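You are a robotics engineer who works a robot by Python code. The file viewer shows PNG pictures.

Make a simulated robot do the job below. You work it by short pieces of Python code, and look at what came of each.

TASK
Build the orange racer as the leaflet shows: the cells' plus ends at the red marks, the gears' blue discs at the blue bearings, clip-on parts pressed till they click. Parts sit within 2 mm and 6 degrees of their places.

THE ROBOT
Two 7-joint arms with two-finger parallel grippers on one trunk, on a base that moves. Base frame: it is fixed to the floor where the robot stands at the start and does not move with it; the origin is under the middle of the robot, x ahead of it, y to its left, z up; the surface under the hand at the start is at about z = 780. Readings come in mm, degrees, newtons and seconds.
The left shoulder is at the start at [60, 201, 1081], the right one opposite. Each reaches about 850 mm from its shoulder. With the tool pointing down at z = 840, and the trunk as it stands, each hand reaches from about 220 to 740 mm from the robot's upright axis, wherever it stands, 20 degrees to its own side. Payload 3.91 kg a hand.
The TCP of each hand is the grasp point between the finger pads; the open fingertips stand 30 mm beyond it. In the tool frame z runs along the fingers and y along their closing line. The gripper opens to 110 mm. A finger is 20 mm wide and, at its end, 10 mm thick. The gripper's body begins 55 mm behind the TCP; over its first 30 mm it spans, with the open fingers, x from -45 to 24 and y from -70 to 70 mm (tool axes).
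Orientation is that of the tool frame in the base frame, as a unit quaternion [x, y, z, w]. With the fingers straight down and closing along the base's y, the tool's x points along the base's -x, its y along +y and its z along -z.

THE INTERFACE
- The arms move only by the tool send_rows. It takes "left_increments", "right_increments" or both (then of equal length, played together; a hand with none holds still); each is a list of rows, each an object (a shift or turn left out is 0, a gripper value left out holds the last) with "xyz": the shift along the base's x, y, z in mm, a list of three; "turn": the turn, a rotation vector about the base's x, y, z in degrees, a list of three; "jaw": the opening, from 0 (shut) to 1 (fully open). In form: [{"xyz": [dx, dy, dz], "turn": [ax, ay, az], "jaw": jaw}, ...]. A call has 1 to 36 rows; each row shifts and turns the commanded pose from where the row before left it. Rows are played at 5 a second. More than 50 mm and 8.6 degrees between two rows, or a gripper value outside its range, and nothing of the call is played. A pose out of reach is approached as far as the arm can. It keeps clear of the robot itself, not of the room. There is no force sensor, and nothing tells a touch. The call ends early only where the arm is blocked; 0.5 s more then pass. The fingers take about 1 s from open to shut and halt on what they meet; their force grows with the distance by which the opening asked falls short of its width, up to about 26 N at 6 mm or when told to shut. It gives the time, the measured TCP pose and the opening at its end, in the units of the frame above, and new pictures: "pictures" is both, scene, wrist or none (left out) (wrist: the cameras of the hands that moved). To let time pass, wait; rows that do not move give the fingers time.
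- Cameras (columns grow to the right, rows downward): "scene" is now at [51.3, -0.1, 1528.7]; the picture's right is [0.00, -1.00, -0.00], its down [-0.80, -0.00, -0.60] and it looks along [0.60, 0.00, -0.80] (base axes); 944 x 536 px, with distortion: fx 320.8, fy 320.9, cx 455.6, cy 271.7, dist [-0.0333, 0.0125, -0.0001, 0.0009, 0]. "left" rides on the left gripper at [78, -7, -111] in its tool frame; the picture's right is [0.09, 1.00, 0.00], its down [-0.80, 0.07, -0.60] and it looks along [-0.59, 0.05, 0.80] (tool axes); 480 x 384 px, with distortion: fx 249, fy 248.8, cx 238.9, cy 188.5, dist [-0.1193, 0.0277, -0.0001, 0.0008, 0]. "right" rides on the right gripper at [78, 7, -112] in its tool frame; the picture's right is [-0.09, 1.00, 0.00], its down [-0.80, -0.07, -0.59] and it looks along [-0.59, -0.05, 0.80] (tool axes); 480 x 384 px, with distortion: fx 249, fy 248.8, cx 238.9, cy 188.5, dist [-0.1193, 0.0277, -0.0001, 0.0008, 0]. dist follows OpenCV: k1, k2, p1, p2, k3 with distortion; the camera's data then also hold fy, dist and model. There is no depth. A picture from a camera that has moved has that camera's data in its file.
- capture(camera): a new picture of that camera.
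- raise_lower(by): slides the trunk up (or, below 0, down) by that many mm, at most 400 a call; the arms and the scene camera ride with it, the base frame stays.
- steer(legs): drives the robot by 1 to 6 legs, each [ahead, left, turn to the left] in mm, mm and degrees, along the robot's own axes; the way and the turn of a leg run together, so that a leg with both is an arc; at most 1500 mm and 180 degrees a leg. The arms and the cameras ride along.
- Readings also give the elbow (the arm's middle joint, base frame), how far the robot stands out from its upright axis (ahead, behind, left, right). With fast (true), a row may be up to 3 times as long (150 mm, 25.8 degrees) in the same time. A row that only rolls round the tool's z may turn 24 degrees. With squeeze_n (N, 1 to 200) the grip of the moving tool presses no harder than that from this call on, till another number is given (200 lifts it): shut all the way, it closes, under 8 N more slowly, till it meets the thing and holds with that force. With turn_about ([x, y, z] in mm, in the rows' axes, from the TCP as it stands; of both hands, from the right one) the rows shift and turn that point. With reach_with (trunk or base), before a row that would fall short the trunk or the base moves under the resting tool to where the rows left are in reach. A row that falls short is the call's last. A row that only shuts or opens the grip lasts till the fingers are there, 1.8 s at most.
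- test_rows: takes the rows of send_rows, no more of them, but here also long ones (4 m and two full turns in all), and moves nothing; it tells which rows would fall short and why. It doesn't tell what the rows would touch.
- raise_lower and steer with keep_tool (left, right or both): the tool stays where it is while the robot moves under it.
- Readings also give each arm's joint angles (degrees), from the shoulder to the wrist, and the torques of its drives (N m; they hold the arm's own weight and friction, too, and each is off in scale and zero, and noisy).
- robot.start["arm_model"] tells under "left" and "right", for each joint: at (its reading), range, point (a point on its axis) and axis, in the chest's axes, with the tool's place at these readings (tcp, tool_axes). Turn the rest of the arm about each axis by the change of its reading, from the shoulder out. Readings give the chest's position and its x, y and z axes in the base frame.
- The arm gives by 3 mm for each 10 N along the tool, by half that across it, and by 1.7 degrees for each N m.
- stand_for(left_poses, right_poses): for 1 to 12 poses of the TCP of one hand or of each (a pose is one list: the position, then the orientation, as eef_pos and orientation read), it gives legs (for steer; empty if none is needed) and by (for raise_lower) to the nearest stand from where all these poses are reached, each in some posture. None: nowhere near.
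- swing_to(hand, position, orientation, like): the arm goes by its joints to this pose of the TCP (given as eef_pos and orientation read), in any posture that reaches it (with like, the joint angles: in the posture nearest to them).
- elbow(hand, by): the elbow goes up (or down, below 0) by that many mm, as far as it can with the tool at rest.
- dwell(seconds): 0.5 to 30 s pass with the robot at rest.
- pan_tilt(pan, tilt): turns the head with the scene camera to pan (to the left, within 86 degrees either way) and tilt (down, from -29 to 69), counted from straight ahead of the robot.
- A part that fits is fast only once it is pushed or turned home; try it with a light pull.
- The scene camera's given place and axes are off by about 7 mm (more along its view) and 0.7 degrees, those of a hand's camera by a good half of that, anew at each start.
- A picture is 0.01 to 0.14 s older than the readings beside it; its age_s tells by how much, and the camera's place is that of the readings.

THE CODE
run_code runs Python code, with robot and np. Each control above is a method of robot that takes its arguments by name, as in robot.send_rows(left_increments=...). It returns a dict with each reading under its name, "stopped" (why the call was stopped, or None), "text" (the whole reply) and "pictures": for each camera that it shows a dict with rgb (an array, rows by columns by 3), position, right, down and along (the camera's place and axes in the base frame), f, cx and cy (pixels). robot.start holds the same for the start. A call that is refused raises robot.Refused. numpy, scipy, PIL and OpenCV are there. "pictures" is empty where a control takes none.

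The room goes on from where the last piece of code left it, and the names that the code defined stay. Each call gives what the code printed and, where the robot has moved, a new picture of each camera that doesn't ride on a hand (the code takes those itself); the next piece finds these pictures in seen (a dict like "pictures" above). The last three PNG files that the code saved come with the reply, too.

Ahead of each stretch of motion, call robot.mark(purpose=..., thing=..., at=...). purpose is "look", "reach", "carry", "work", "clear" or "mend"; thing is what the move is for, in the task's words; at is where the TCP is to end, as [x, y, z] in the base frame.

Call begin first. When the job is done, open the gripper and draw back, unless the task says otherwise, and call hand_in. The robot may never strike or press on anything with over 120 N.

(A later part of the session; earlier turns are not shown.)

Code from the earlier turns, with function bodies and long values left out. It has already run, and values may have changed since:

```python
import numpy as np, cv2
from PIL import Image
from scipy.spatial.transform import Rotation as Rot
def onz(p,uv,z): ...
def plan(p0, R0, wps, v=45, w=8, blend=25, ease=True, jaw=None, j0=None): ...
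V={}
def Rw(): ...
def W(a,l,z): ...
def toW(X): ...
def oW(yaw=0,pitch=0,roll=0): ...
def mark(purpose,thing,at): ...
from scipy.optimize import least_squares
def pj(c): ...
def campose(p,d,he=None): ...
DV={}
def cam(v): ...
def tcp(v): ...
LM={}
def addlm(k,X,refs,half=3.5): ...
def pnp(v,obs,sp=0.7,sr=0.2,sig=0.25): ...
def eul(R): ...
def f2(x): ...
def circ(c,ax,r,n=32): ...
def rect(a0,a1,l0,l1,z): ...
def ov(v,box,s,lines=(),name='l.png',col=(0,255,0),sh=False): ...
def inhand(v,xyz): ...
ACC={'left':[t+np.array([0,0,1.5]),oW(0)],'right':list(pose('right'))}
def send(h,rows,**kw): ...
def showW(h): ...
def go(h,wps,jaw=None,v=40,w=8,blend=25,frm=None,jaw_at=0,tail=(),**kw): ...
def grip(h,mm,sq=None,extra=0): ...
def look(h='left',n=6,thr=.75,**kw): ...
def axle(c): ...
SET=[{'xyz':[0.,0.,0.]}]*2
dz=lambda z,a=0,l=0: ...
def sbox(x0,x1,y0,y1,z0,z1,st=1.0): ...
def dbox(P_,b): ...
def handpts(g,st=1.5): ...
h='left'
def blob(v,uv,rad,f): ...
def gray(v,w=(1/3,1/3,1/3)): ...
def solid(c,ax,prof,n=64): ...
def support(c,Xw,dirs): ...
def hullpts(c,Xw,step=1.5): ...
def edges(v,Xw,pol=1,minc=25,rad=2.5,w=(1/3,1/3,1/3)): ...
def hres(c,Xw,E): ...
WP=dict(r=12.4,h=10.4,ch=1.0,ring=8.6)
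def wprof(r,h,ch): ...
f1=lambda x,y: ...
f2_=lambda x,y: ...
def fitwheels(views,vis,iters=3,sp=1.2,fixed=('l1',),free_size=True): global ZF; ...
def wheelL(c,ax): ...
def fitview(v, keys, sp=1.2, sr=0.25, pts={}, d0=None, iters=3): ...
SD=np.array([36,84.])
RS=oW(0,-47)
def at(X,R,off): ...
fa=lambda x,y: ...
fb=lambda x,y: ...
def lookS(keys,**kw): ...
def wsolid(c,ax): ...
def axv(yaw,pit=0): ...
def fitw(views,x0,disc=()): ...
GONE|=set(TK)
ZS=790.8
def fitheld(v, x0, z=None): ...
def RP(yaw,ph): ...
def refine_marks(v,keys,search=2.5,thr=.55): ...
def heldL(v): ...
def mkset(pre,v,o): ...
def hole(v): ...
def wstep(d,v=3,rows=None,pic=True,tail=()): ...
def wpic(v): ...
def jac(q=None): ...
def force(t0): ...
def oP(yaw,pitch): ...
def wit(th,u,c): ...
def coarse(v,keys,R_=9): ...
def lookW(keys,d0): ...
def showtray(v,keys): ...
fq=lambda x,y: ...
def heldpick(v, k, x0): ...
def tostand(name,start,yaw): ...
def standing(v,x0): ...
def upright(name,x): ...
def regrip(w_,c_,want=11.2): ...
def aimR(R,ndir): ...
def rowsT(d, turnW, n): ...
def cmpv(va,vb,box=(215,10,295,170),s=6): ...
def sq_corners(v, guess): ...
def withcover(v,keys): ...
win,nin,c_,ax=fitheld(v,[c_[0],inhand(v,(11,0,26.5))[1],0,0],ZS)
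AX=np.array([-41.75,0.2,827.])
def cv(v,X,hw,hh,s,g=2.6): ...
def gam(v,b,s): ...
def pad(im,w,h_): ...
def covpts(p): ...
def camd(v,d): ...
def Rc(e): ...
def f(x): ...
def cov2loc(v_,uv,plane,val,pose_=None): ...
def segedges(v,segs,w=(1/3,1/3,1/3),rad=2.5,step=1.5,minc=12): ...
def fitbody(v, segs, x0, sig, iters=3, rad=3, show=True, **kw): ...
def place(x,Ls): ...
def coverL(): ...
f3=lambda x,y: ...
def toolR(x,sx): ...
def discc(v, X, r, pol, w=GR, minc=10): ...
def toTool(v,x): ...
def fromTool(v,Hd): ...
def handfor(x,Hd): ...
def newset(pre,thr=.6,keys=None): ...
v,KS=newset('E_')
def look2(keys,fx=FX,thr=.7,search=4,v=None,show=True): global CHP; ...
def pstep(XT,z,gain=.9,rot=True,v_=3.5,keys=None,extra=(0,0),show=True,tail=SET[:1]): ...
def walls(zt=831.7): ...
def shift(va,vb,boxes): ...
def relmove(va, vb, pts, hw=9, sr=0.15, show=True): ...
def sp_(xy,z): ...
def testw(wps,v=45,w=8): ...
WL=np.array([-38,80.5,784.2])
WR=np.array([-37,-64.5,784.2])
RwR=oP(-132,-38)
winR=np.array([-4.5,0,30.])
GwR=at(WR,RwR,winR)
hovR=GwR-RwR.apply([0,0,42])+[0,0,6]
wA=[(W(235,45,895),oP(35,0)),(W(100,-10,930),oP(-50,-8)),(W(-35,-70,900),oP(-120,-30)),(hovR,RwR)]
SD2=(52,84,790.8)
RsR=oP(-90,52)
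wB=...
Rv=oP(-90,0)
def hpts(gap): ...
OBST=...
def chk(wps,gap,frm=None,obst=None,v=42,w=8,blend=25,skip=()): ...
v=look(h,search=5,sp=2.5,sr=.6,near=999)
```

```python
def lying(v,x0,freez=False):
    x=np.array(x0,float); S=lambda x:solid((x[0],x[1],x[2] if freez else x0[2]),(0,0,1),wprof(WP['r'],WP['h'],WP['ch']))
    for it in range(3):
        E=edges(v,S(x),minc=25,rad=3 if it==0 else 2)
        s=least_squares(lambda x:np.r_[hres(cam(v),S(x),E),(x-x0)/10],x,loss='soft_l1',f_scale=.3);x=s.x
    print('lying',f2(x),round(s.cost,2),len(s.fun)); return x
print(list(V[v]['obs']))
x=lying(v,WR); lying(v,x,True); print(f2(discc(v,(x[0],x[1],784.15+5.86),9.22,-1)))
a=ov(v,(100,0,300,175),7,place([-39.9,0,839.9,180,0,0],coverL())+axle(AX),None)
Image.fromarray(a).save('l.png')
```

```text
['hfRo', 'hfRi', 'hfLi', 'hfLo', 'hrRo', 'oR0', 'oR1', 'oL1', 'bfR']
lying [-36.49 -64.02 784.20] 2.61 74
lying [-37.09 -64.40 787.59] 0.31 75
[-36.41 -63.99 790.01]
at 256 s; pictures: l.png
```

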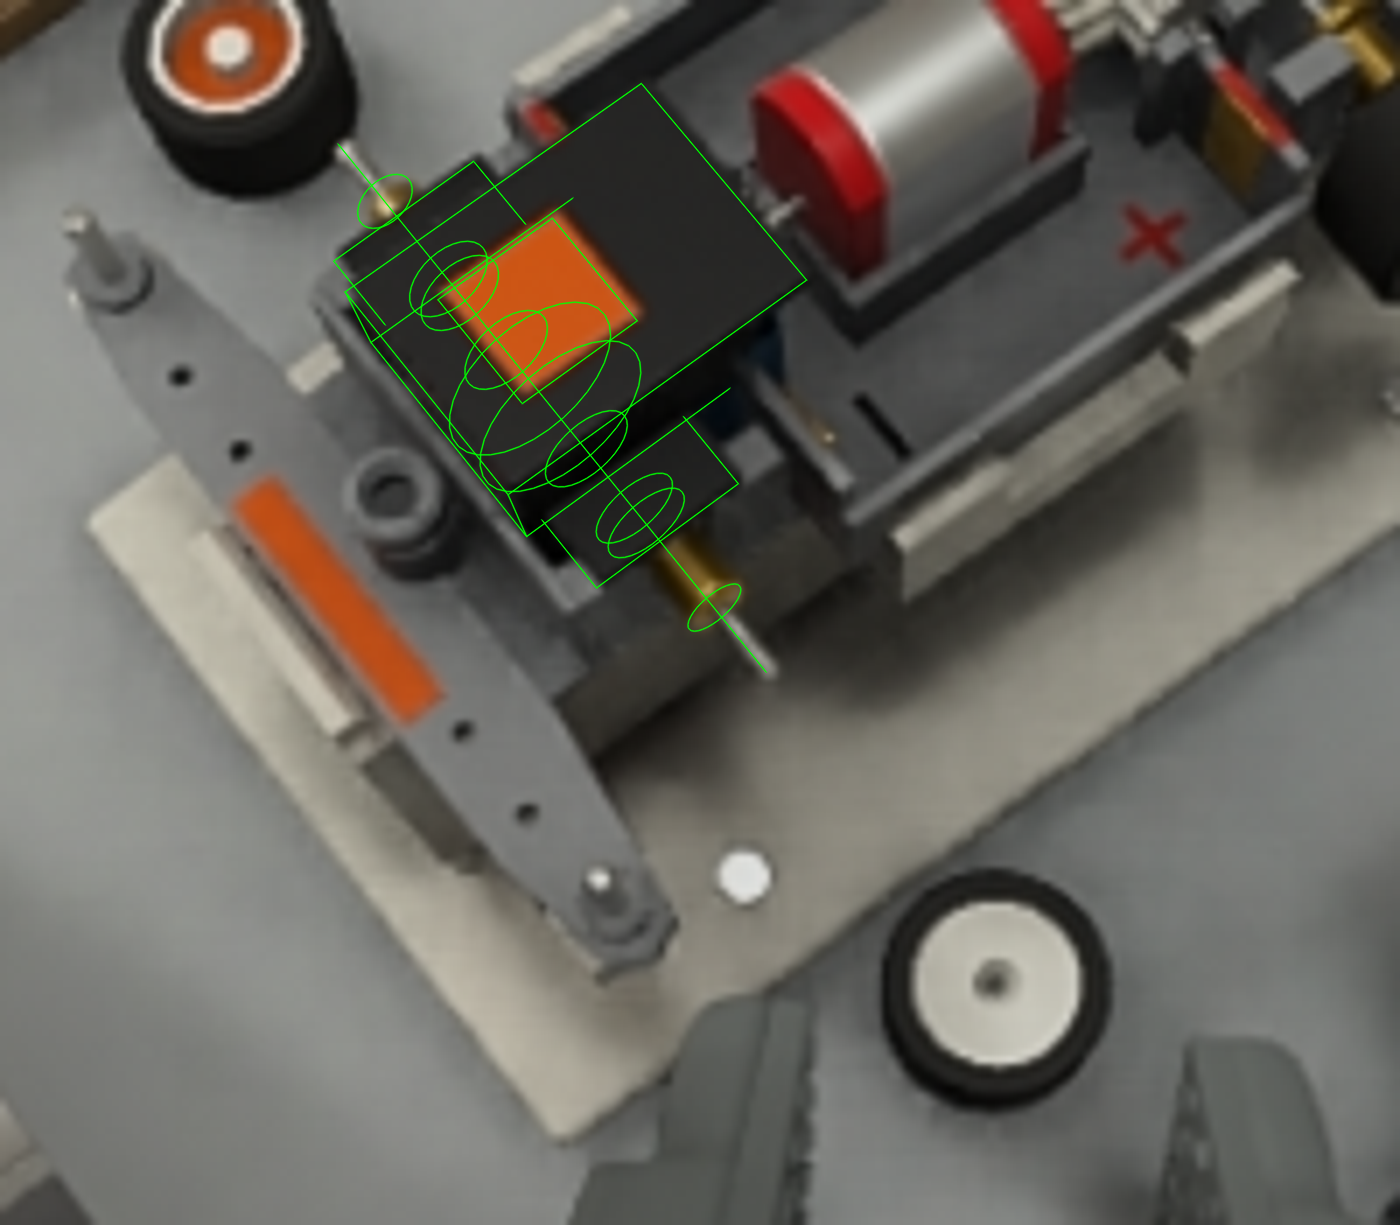

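```python
o=V[v]['obs']; e,sd=pnp(v,o,sp=1.5,sr=.2); print(f2(DV[v]),{k:f2(x) for k,x in e.items()})
x=lying(v,WR); lying(v,x,True); WR=np.array([x[0],x[1],784.15])
ex=Rw().inv().apply(DV[v][:3]); print(ex)
GwR=at(WR,RwR,winR); 
go(h,[(GwR-RwR.apply([0,0,5])+[0,0,3]-Rw().apply(ex*[1,1,0]),RwR)],v=20,tail=SET)
v=look(h,search=4,sp=1.5,sr=.2,near=999); x=lying(v,WR); x2=lying(v,x,True); t,R_=tcp(v); print('in tool',f2(R_.inv().apply(W(x[0],x[1],784.15)-t)),V[v]['err'])
ov(v,(140,60,340,220),6,wheelL(x,np.array([0,0,1.]))+[rect(-85.4,85.4,-47.5,47.5,781.2)],'l.png');
```

```text
[-0.29 0.50 0.18 -0.05 0.20 -0.59] {'hfRo': '[-0.17 0.13]', 'hfRi': '[-0.18 0.05]', 'hfLi': '[-0.10 -0.02]', 'hfLo': '[0.06 -0.06]', 'hrRo': '[0.17 0.29]', 'oR0': '[-0.47 -0.45]', 'oR1': '[0.53 -0.02]', 'oL1': '[0.11 -0.14]', 'bfR': '[1.47 1.89]'}
lying [-36.46 -63.36 784.20] 1.02 74
lying [-36.79 -63.59 786.02] 0.31 75
[-0.4  0.4  0.2]
left W [-46.8 -74.3 817.4] ypr [-132.     0.   -37.5] err [ 1.3  2.8 -0.1] gap 31.2 q [-60.1, 72.0, 1.3, 109.0, -60.7, 54.5, -14.2] tq [-2.2, -11.19, 0.36, -1.36, -0.16, 0.66, -0.01] t 257.2
l177 tip [-36.10 -61.68 793.77] ypr [-132.49 -0.09 -37.39] sd [0.11 0.16 0.30] d [-1.77 -0.31 0.20 0.08 0.12 -0.52] n 8 bad [] rms [0.28]
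lying [-36.37 -63.19 784.15] 1.32 77
lying [-36.55 -63.32 785.67] 0.35 78
in tool [-6.87 0.83 36.85] [-0.3  2.   0.1 -0.4  0.5 -0.5]
at 257 s; pictures: scene, l.png
```

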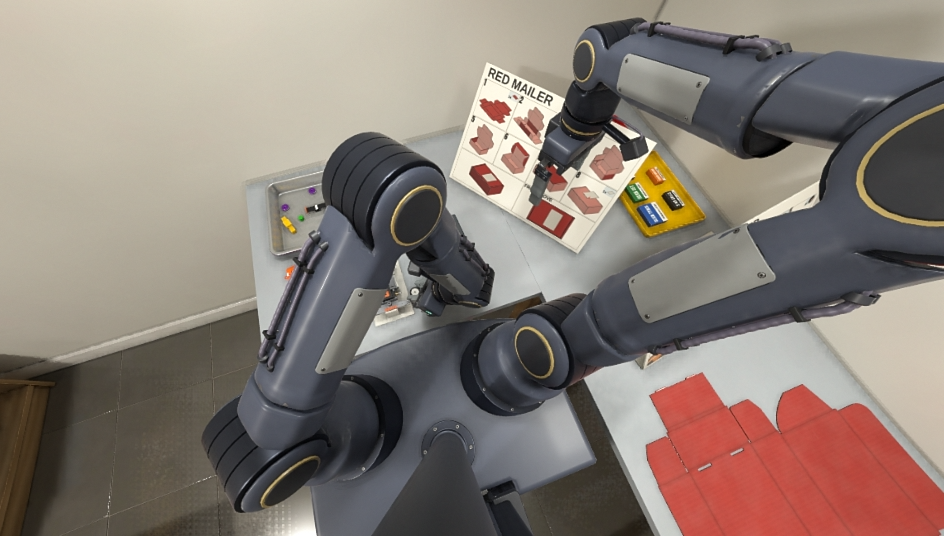

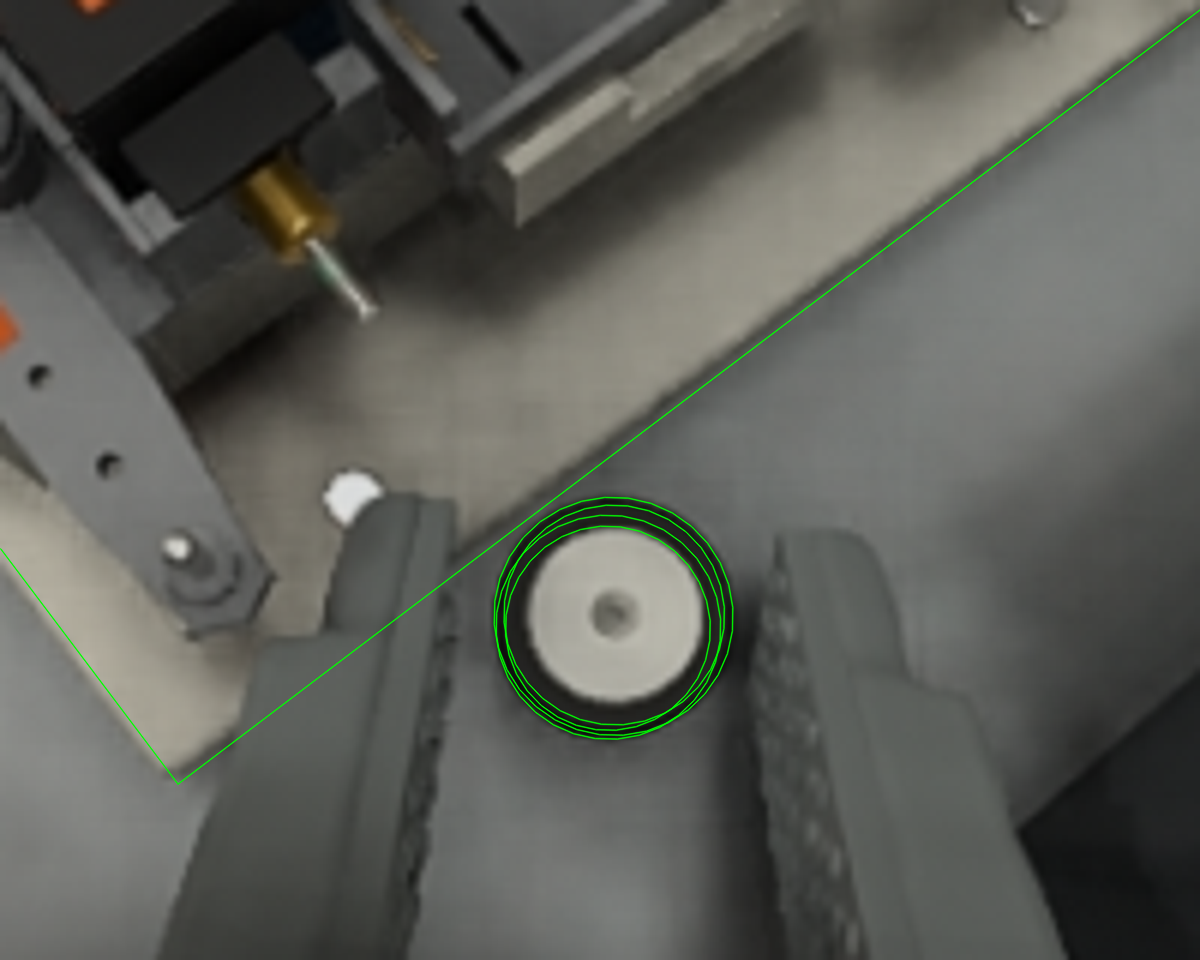

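```python
WR=np.array([x[0],x[1],784.15]); winR=np.array([-4.6,0.0,30.3])
d=R_.apply(R_.inv().apply(W(*WR)-t)-winR); print(f2(Rw().inv().apply(d)))
print(chk([(t+d,R_)],31.2,frm=(t,R_)))
send(h,[{'xyz':[float(a) for a in d*.6]},{'xyz':[float(a) for a in d*.4]},{'xyz':[0.,0,0]},{'jaw':0.}]); showW(h)
v=look(h,search=4,sp=1.5,sr=.2,near=999); x=lying(v,WR); x2=lying(v,x,True); t,R_=tcp(v); winR=R_.inv().apply(W(x[0],x[1],784.15)-t); ninR=R_.inv().apply([0,0,1.]); print('in tool',f2(winR),ninR.round(3).tolist(),V[v]['err'])
ov(v,(140,60,340,220),6,wheelL(x,np.array([0,0,1.]))+[rect(-85.4,85.4,-47.5,47.5,781.2)],'l.png');
```

```text
[2.08 1.05 -6.59]
{'disp': (10.4, 'b'), 'lip': (13.9, 'f2'), 'label': (23.6, 'b'), 'bumpF': (0.9, 'f2'), 'mid': (6.2, 'f'), 'plate': (0.1, 'f'), 'table': (1.5, 'f')}
left W [-44.8 -74.5 811.4] ypr [-132.    -0.   -37.7] err [1.2 1.5 0.5] gap 24.8 q [-59.8, 73.0, 0.9, 108.5, -61.2, 54.0, -14.1] tq [-2.6, -10.32, 0.02, -0.69, -0.12, 0.37, 0.07] t 258.7
l178 tip [-33.60 -61.14 787.87] ypr [-132.39 -0.02 -37.70] sd [0.20 0.31 0.54] d [-1.14 0.23 0.21 -0.04 0.02 -0.36] n 6 bad ['oR0'] rms [0.24]
lying [-35.58 -63.31 784.15] 5.31 88
lying [-35.81 -63.44 786.00] 3.54 88
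in tool [-4.60 0.01 31.15] [0.612, -0.0, -0.791] [ 0.   1.4  0.7 -0.2  0.2 -0.4]
at 259 s; pictures: scene, l.png
```

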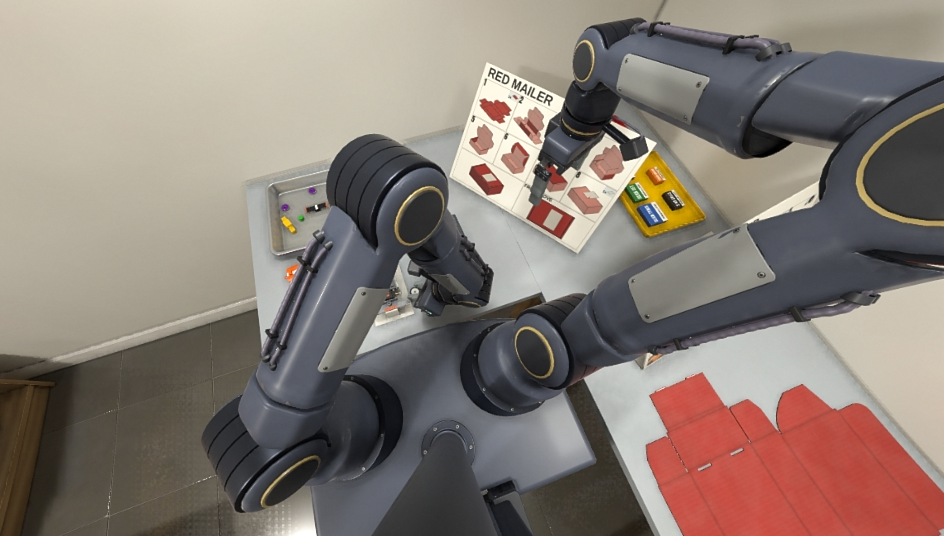

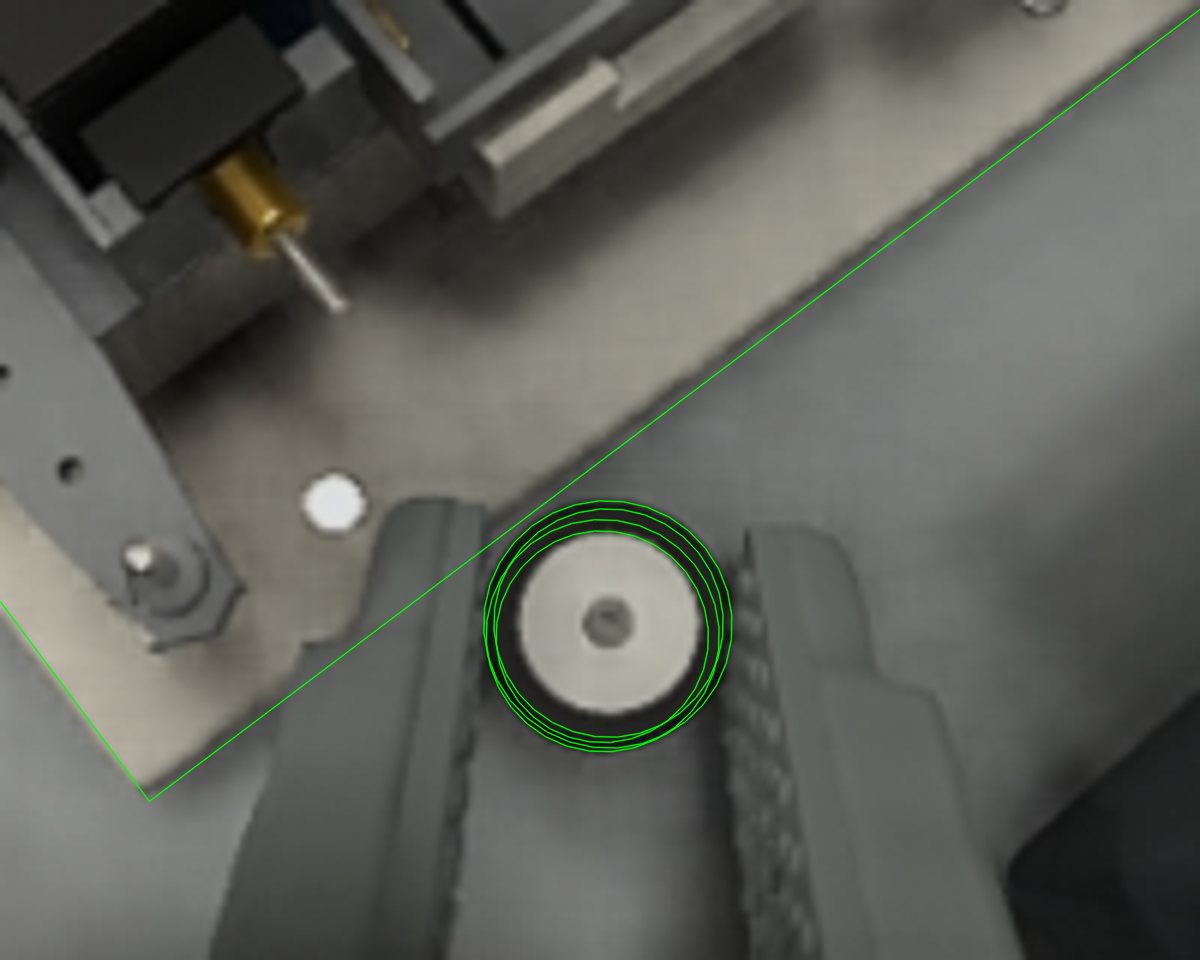

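```python
SD2=np.array((57,84,790.8)); RsR=oP(-90,52.3); print(Rw().inv().apply(RsR.apply(ninR)))
p0,R0=ACC[h]
wB=[(p0-R0.apply([0,0,30])+[0,0,22],R0),(at((-25,-35,880),oP(-112,-15),winR),oP(-112,-15)),(at((40,62,868),oP(-92,35),winR),oP(-92,35)),(at(SD2+(0,0,35),RsR,winR),RsR),(at(SD2+(0,0,6),RsR,winR),RsR)]
print(chk(wB,25,v=34,w=7.5))
mark('mend','fallen front wheel: stand it on its tread',at(SD2,RsR,winR))
go(h,wB,v=34,w=7.5,tail=SET)
v=look(h,quiet=True,only=()); print(f2(inhand(v,winR)),V[v]['err'])
t,R_=tcp(v); c_=inhand(v,winR); n_=Rw().inv().apply(R_.apply(ninR))
ov(v,(60,0,420,250),4,wheelL(c_,n_)+wheelL(np.array([42,31.35,827]),np.array([0,-1.,0]))[:]+[rect(-85.4,85.4,-47.5,47.5,781.2)],'l.png');
```

```text
[-0.  1. -0.]
{'disp': (13.1, 'f2'), 'lip': (16.2, 'f2'), 'label': (19.7, 'f'), 'bumpF': (6.7, 'f2'), 'bumpR': (22.7, 'f'), 'mid': (11.7, 'f'), 'plate': (7.4, 'f'), 'table': (6.7, 'f'), 'holders': (9.8, 'f2'), 'board': (12.8, 'c'), 'body': (6.5, 'f2')}
left W [ 60.6 112.9 813.9] ypr [-89.8   0.2  52.4] err [3.6 1.5 1.7] gap 24.8 q [57.2, 64.2, 42.2, 108.2, -16.5, 33.8, -104.1] tq [-4.05, -10.26, 3.65, 1.55, 0.36, 0.05, 0.07] t 263.4
[60.71 85.46 798.54] [ 3.6  1.5  1.7 -0.1 -0.2  0.2]
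at 263 s; pictures: scene, l.png
```

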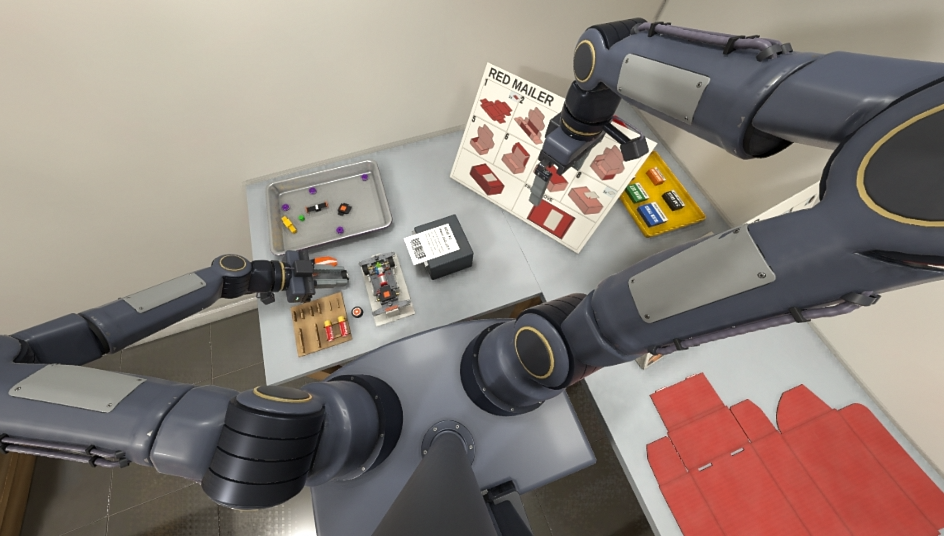

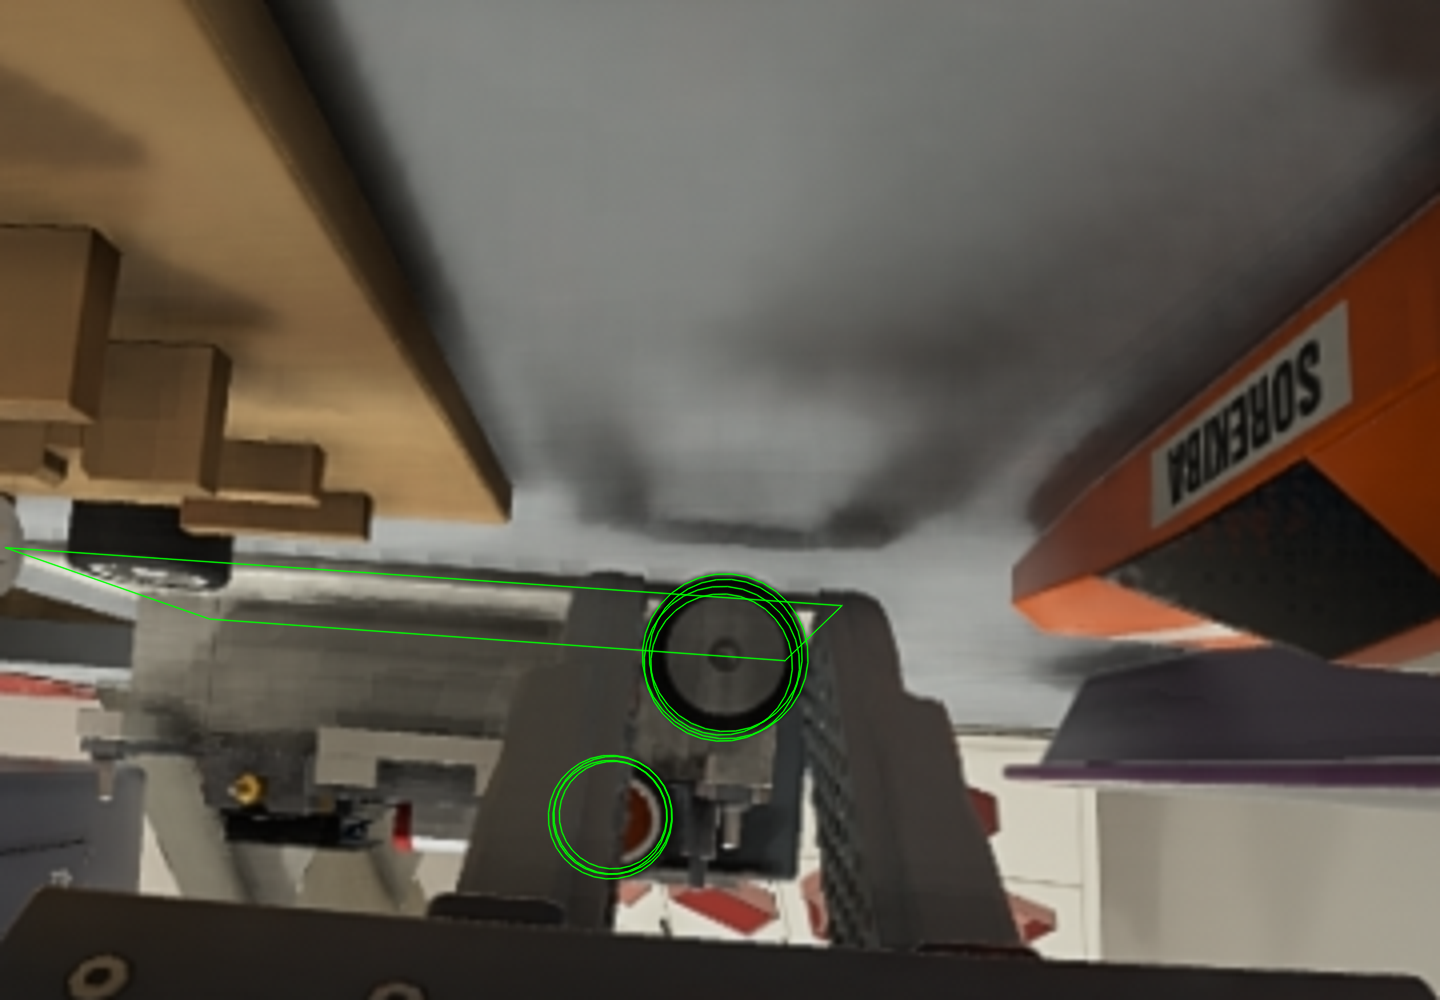

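```python
send(h,[dz(-4.4,-1.5),dz(-2.9,-1)]+SET); showW(h)
v=look(h,quiet=True,only=()); c_=inhand(v,winR); print(f2(c_),V[v]['err'])
t,R_=tcp(v); n_=Rw().inv().apply(R_.apply(ninR))
ov(v,(130,110,330,220),7,wheelL(c_,n_)[:1]+[rect(-85.4,85.4,-47.5,47.5,781.2)],'l.png');
```

```text
left W [ 56.4 113.  808. ] ypr [-89.8   0.3  52.6] err [1.9 1.5 3.1] gap 24.8 q [57.7, 65.3, 41.7, 108.0, -17.0, 33.4, -104.9] tq [-2.67, -9.32, 2.38, 0.9, -0.03, 0.13, -0.01] t 264.2
[56.62 85.46 792.74] [ 1.9  1.5  3.1 -0.3 -0.3  0.2]
at 264 s; pictures: scene, l.png
```

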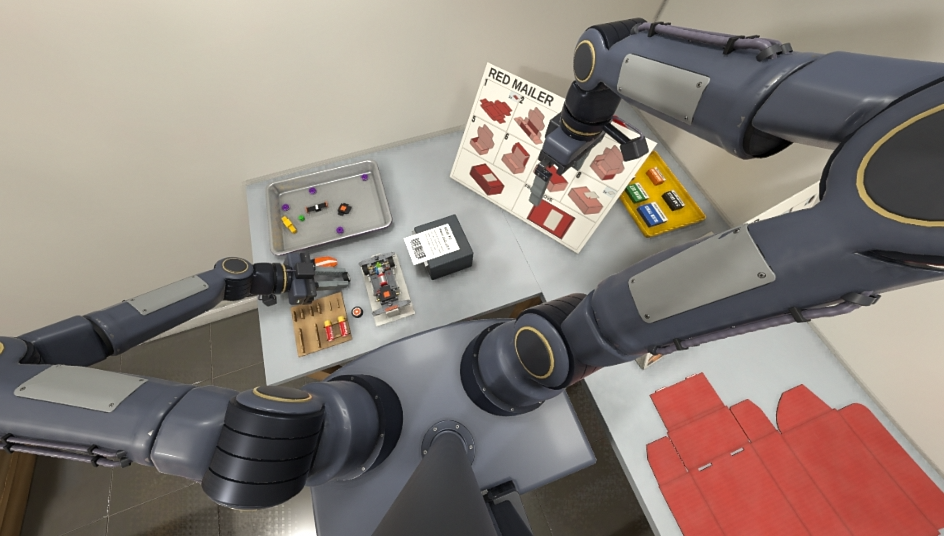

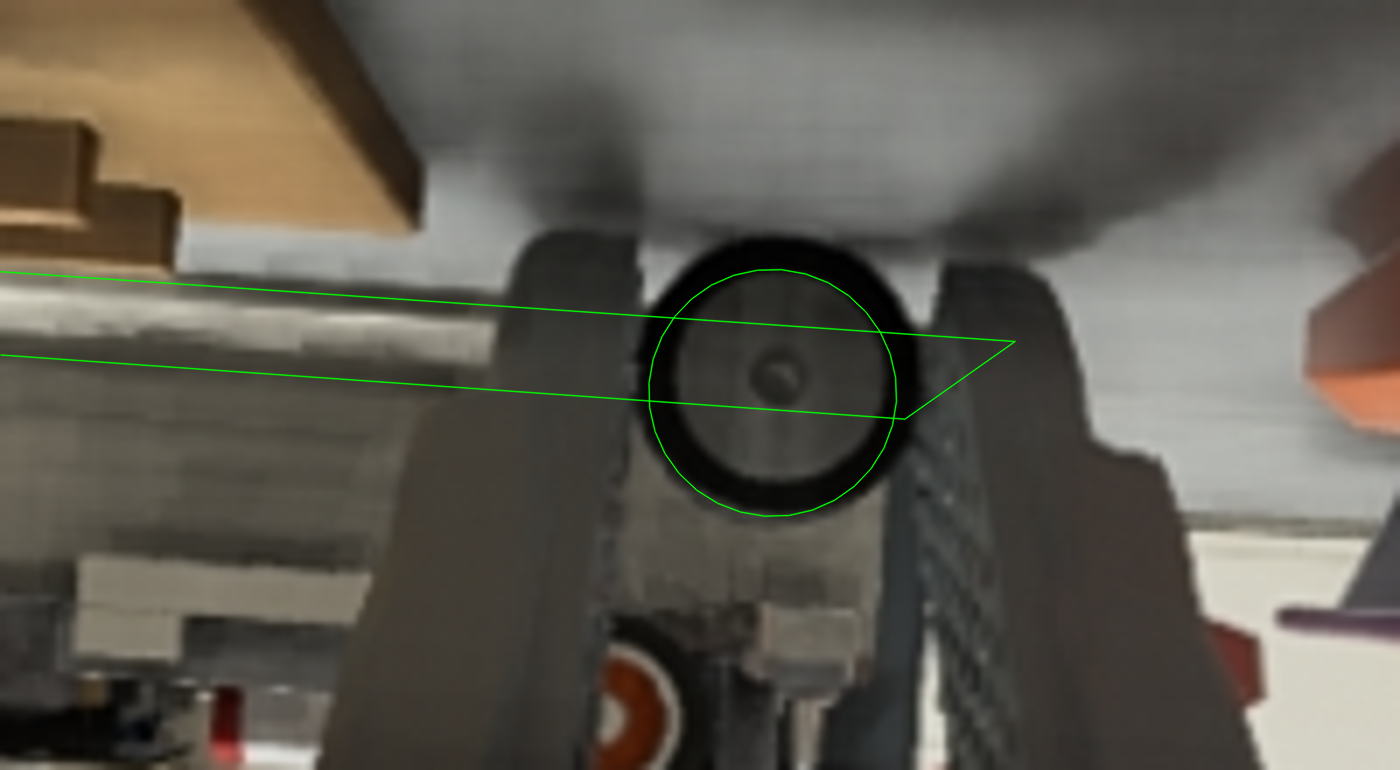

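```python
send(h,[dz(-1.7),{'xyz':[0.,0,0]},{'jaw':32/110.}]); showW(h)
v=look(h,quiet=True,only=()); c_=inhand(v,winR); print(f2(c_),V[v]['err'])
t,R_=tcp(v); n_=Rw().inv().apply(R_.apply(ninR))
ov(v,(130,110,330,220),7,wheelL(c_,n_)[:1]+[rect(-85.4,85.4,-47.5,47.5,781.2)],'l.png');
x=standing(v,[c_[0],c_[1],90]) if False else None
```

```text
left W [ 56.8 115.5 805.2] ypr [-89.9   0.1  52.9] err [2.3 4.  2. ] gap 32.1 q [57.9, 65.6, 41.7, 107.7, -17.0, 33.8, -105.1] tq [-3.47, -9.79, 2.68, 0.8, -0.03, -0.4, -0.03] t 265.5
[56.89 87.86 790.06] [ 2.3  4.   2.  -0.6 -0.1  0.1]
at 266 s; pictures: scene, l.png
```

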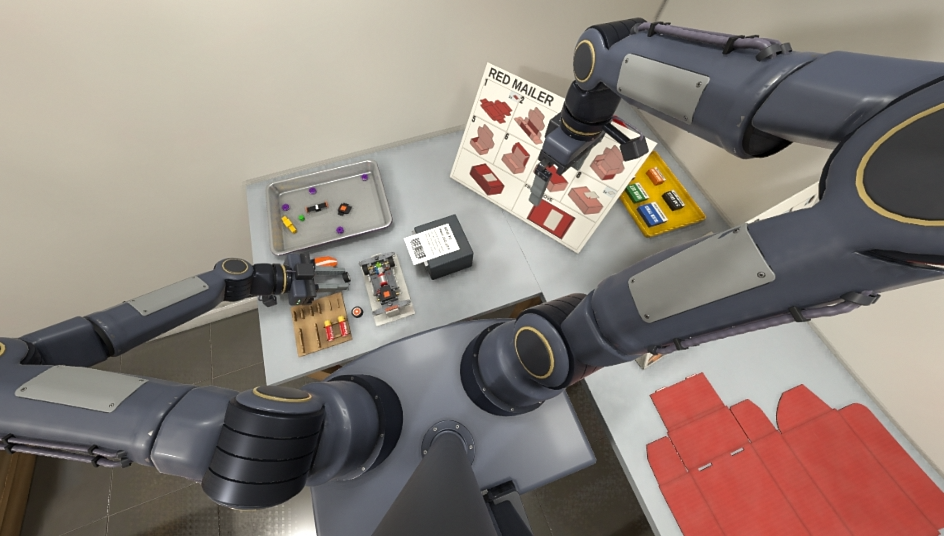

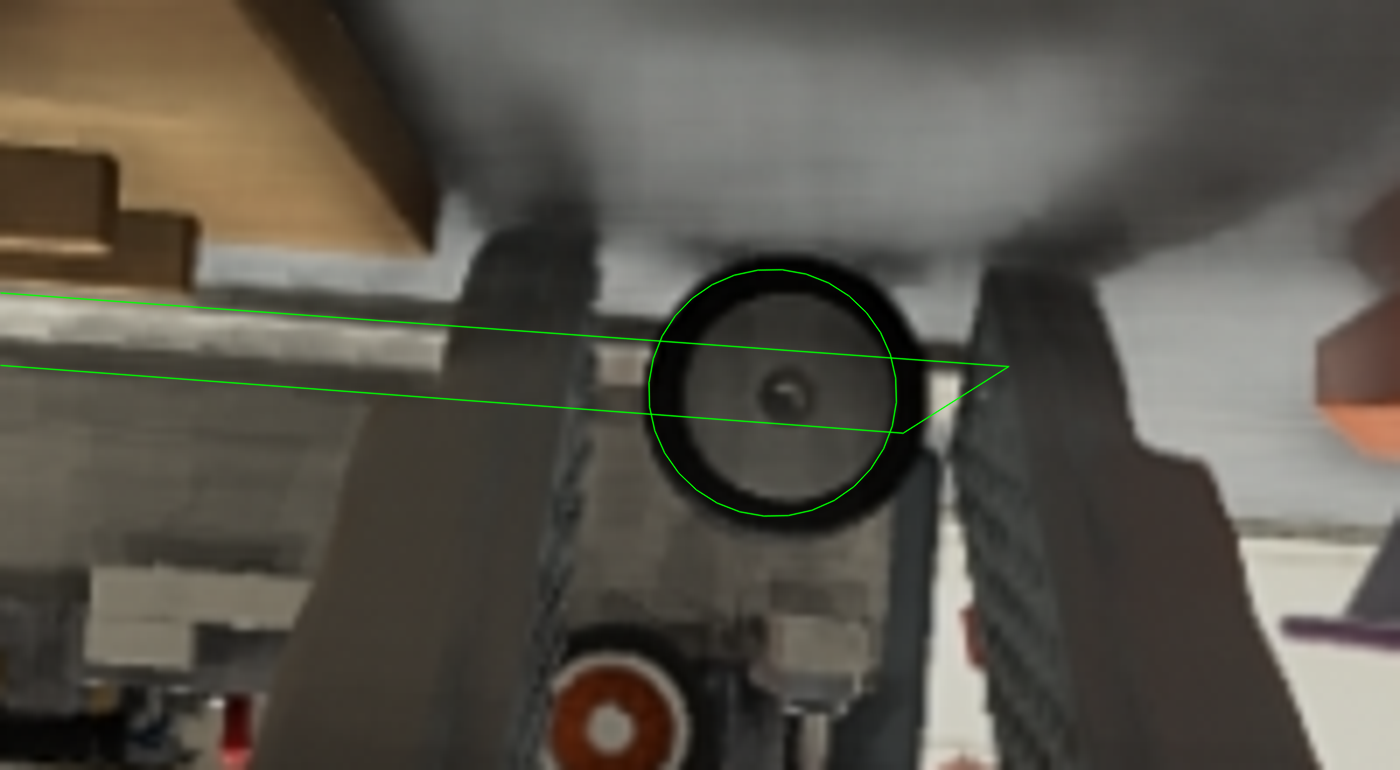

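```python
Rv=oP(-90,0); cw=np.array([57.3,86.0,790.8]); wv=np.array([11,0,26.9])
wps=[(at(cw+(-1.5,-1,4),oP(-90,35),(1,0,30)),oP(-90,35)),(at(cw+(-.8,0,3),oP(-90,17),(6,0,28)),oP(-90,17)),(at(cw+(0,0,.8),Rv,wv),Rv)]
print(chk(wps,37))
mark('mend','fallen front wheel: upright grip',at(cw,Rv,wv))
go(h,wps,jaw=37,jaw_at=1,v=20,w=7.5,tail=SET)
v=look(h,search=5,sp=2.5,sr=.3,near=999)
ov(v,(60,0,420,250),4,wheelL(cw,np.array([0,-1.,0]))+[rect(-85.4,85.4,-47.5,47.5,781.2)],'l.png');
```

```text
{'bumpR': (19.2, 'f2'), 'plate': (17.8, 'f'), 'table': (-0.6, 'f'), 'board': (5.0, 'f'), 'holders': (0.1, 'f2'), 'body': (2.4, 'f2')}
left W [ 59.4  77.4 820.8] ypr [-89.9   0.3   0.4] err [2.1 2.4 2.3] gap 36.8 q [-18.9, 50.1, -10.6, 114.4, -30.5, 22.4, -48.7] tq [-4.25, -9.2, 0.94, -2.22, 0.0, -0.16, 0.0] t 267.6
l182 tip [60.47 75.71 790.51] ypr [-90.23 0.95 0.64] sd [0.28 0.35 0.48] d [0.11 -1.49 -0.30 -0.48 -0.52 -0.32] n 3 bad [] rms [0.30]
at 268 s; pictures: scene, l.png
```

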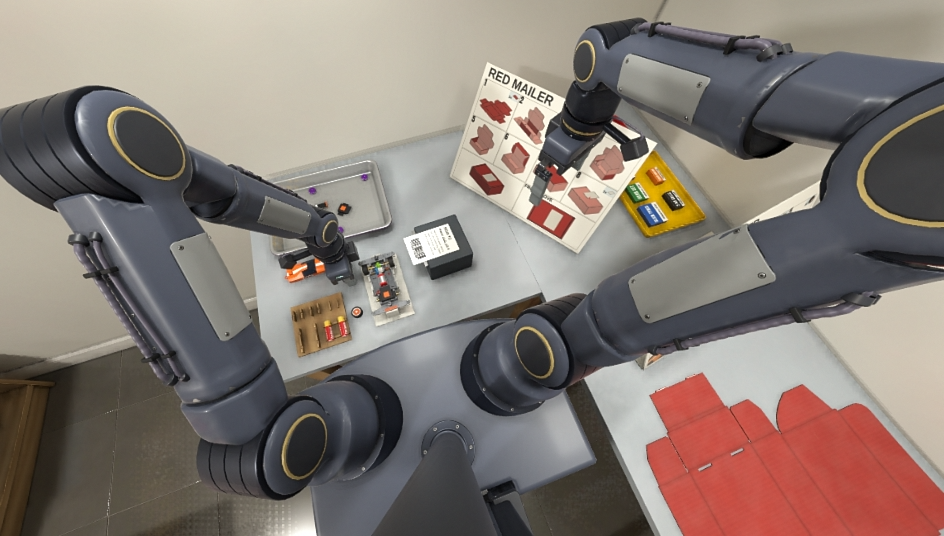

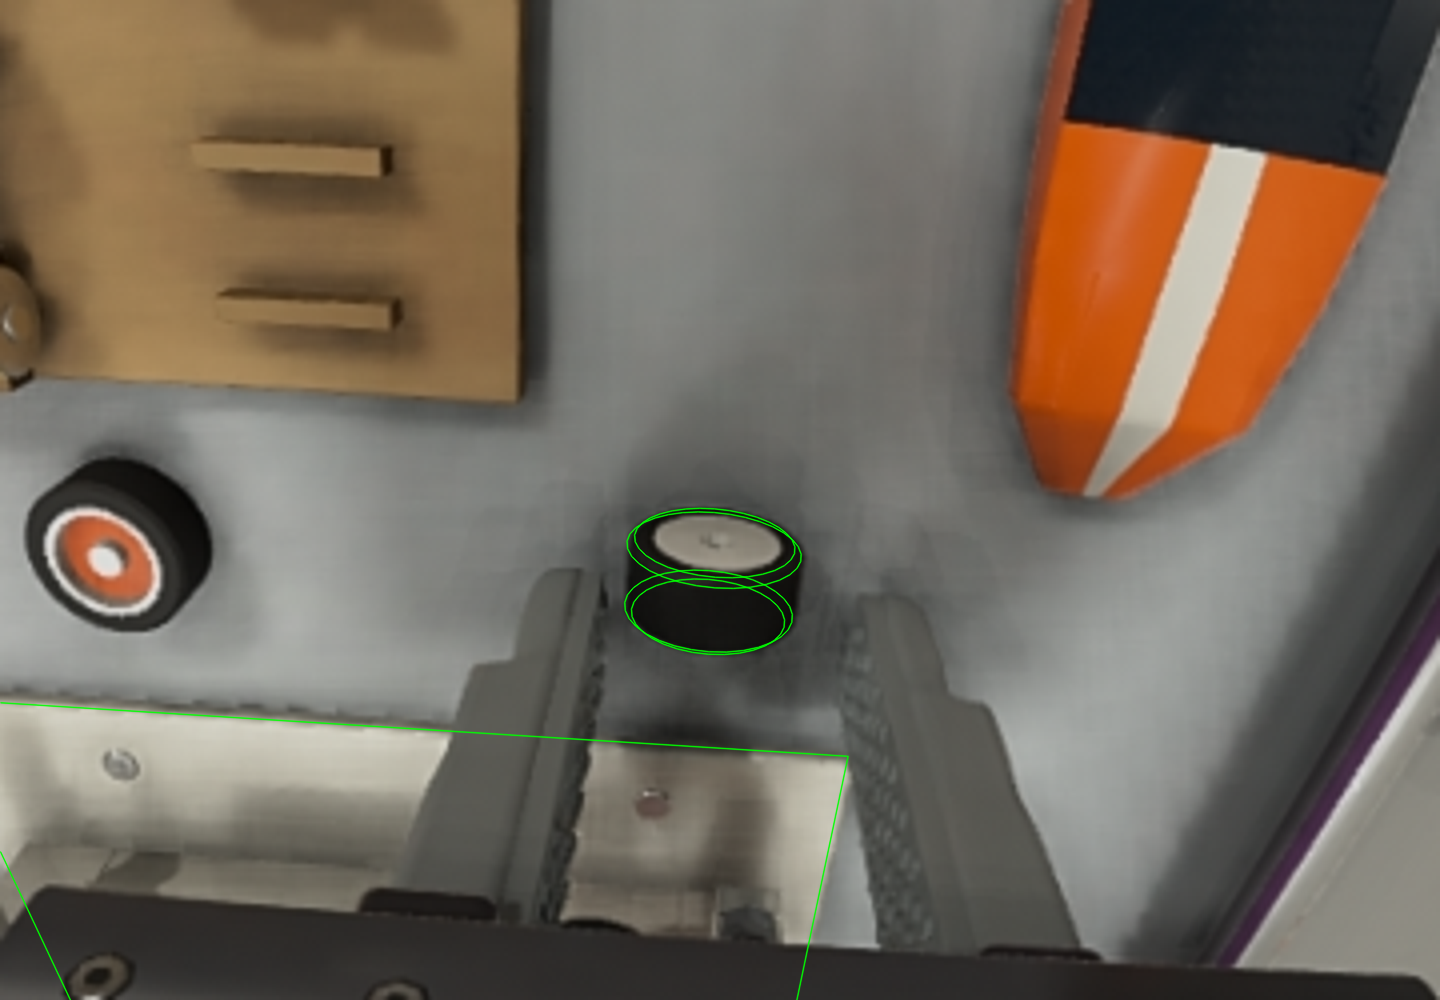

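```python
def axv2(yaw,pit=0): return Rot.from_euler('ZY',[yaw,pit],degrees=True).apply([1,0,0])
def fitheld2(v,x0,z):
    x0=np.array(x0,float);x=x0.copy(); g=lambda x:(np.array([x[0],x[1],z]),axv2(x[2],x[3]))
    for it in range(3):
        c_,ax=g(x); E=edges(v,wsolid(c_,ax),minc=35,rad=2.5); D=edges(v,circ(c_-ax*WP['zd'],ax,WP['rd']),pol=-1,minc=50,rad=3)
        def f(x):
            c_,ax=g(x); return np.concatenate([hres(cam(v),wsolid(c_,ax),E)*.5,hres(cam(v),circ(c_-ax*WP['zd'],ax,WP['rd'],64),D),(x-x0)[2:]/10])
        s=least_squares(f,x,loss='soft_l1',f_scale=.3);x=s.x
    c_,ax=g(x); t,R_=tcp(v)
    print('wheel',f2(x),'cost',round(s.cost,2),len(s.fun)); return R_.inv().apply(W(*c_)-t),R_.inv().apply(Rw().apply(-ax)),c_,ax
print(V[v]['obs'].keys()); e,sd=pnp(v,V[v]['obs'],sp=1.5,sr=.15); print(f2(DV[v]),{k:f2(x) for k,x in e.items()})
w,n,c2,ax=fitheld2(v,[57.3,86,-90,0],ZS); print(f2(w),n.round(3).tolist())
```

```text
dict_keys(['hfLo', 'plrL', 'plfL'])
[0.49 -1.40 -1.04 -0.12 -0.20 -0.16] {'hfLo': '[-1.33 -0.53]', 'plrL': '[-0.10 1.42]', 'plfL': '[0.26 -0.11]'}
wheel [57.71 86.79 -90.17 0.36] cost 0.52 124
[10.73 -2.88 28.86] [1.0, 0.002, -0.013]
at 268 s; pictures: none, as the robot has not moved
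```

```python
send(h,[dz(-2.0,-2.3,0)]+SET); showW(h)
va=v; v=look(h,quiet=True,only=()); 
mv=None
def follow(va,vb,pts,hw=9):
    # carry the pose of view va over to vb by patches on flat things
    c=cam(va); ks=[]
    for i,(u,v_,z) in enumerate(pts):
        k='fl%d'%i; addlm(k,onz(c,[(u,v_)],z)[0],[va],5); ks.append(k); GONE.add(k)
    DV[vb]=DV[va].copy()
    for sr_ in (5,1.2):
        o=refine_marks(vb,ks,sr_,.75); p=V[vb]; X=np.array([LM[k]['X'] for k in o]);U=np.array(list(o.values())); d0=DV[va]
        def e(d):
            t,R_=campose(p,d); return pj(R_.inv().apply(X-t))-U
        s=least_squares(lambda d:np.r_[e(d).ravel()/.2,(d-d0)[:3]/1.5,(d-d0)[3:]/.2],DV[vb],loss='soft_l1'); DV[vb]=s.x
    t,R_=tcp(vb); p['err']=np.r_[toW(t)-toW(ACC[h][0]),0,0,0]
    print(vb,'n',len(o),'d',f2(s.x),'rms',round(float(np.sqrt(np.mean(e(s.x)**2))),2),'tcp',f2(toW(t)),'err',f2(p['err'][:3])); return vb
FP=[(190,100,782),(157,40,788),(159,78,788),(110,38,788),(86,140,790),(333,123,786),(362,36,797),(327,31,795),(404,43,795),(90,191,781.5),(223,200,781.5)]
follow(va,v,FP); w,n,c2,ax=fitheld2(v,[57.7,86.8,-90,0],ZS); print(f2(w),n.round(3).tolist())
```

```text
left W [ 57.6  76.3 818. ] ypr [-90.    0.3   0.5] err [2.6 1.3 1.5] gap 36.8 q [-19.0, 50.4, -10.8, 114.7, -30.6, 21.8, -48.5] tq [-4.2, -9.84, 0.68, -1.89, -0.01, -0.08, 0.01] t 268.3
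l183 n 10 d [0.50 -0.42 -0.32 -0.06 -0.19 -0.12] rms 0.11 tcp [58.18 76.03 817.68] err [3.18 1.03 1.18]
wheel [57.70 86.73 -90.23 0.07] cost 0.54 121
[10.94 -0.75 26.77] [1.0, 0.002, -0.01]
at 268 s; pictures: scene
```

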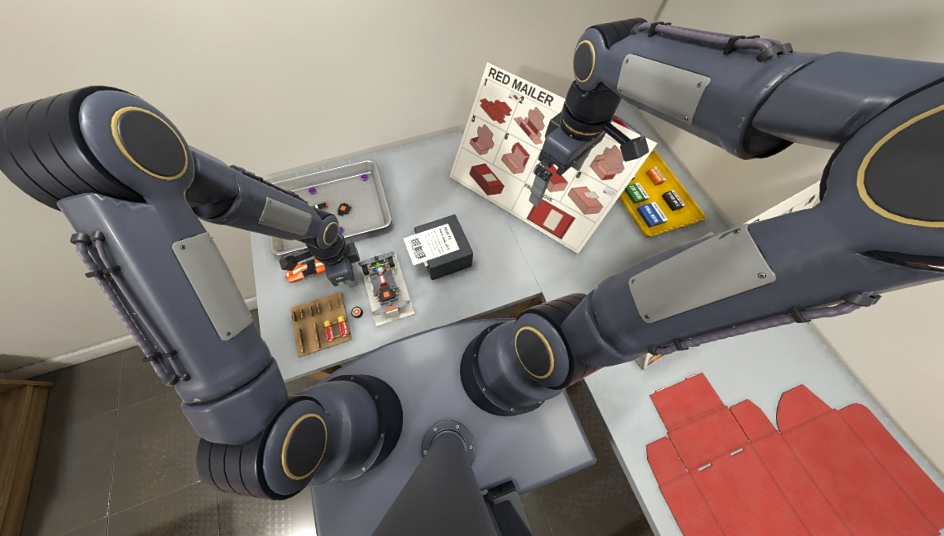

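```python
win_old,nin_old=win.copy(),nin.copy()
for k in range(160,166): print(k,f2(hole('l%d'%k)),V['l%d'%k]['err'][:3],list(V['l%d'%k]['obs']))
print(KS)
grip(h,0); v=look(h,quiet=True,only=()); follow('l183',v,FP)
win,nin,c2,ax=fitheld2(v,[58.2,86.8,-90,0],ZS); print(f2(win),nin.round(3).tolist())
ov(v,(195,110,295,190),10,wheelL(c2,ax)+[circ(c2-ax*WP['zd'],ax,WP['rd'])],'l.png');
```

```text
160 [-40.80 -37.94 829.78] [0.3 0.4 0. ] ['hfRo', 'hfRi', 'hfLi', 'hrRo', 'hrRi', 'plusL', 'minR', 'oL1', 'redL']
161 [-41.62 -33.41 825.71] [ 0.4  2.1 -1.3] ['D_hrRo', 'D_hrRi', 'D_hfRo', 'D_hfRi', 'D_hfLi', 'D_plusL', 'D_minL', 'D_minR', 'D_redL', 'D_oL1']
162 [-41.51 -28.47 827.03] [ 0.5  1.6 -1. ] ['D_hrRo', 'D_hrRi', 'D_hfRo', 'D_hfRi', 'D_hfLi', 'D_plusL', 'D_minL', 'D_minR', 'D_redL', 'D_oL1']
163 [-41.58 -25.14 826.37] [ 1.1 -2.6 -1.3] ['D_hrRo', 'D_hrRi', 'D_hfRo', 'D_hfRi', 'D_hfLi', 'D_plusL', 'D_minL', 'D_redL', 'D_oL1']
164 [-42.73 -26.40 826.33] [-0.8  2.8 -1.4] ['D_hrRo', 'D_hrRi', 'D_hfRo', 'D_hfRi', 'D_hfLi', 'D_plusL', 'D_minL', 'D_minR', 'D_redL', 'D_oL1']
165 [-42.14 -25.50 826.44] [-0.2  1.6 -1.6] ['D_hrRo', 'D_hrRi', 'D_hfRo', 'D_hfRi', 'D_hfLi', 'D_plusL', 'D_redL', 'D_oL1']
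['E_hfRo', 'E_hfRi', 'E_hfLi', 'E_hfLo', 'E_minL', 'E_oR0', 'E_oR1', 'E_oL0', 'E_oL1']
left W [ 57.4  76.1 818.5] ypr [-89.9   0.2   0.5] err [2.4 1.1 2. ] gap 24.8 q [-19.1, 50.3, -10.8, 114.7, -30.5, 21.9, -48.5] tq [-4.27, -9.54, 0.63, -2.4, 0.0, -0.13, 0.03] t 269.1
l184 n 10 d [0.59 -0.40 -0.36 -0.10 -0.23 -0.22] rms 0.08 tcp [58.10 75.91 818.14] err [3.10 0.91 1.64]
wheel [58.53 86.47 -90.27 -0.03] cost 1.88 110
[10.79 0.17 27.26] [1.0, 0.003, -0.008]
at 269 s; pictures: scene, l.png
```

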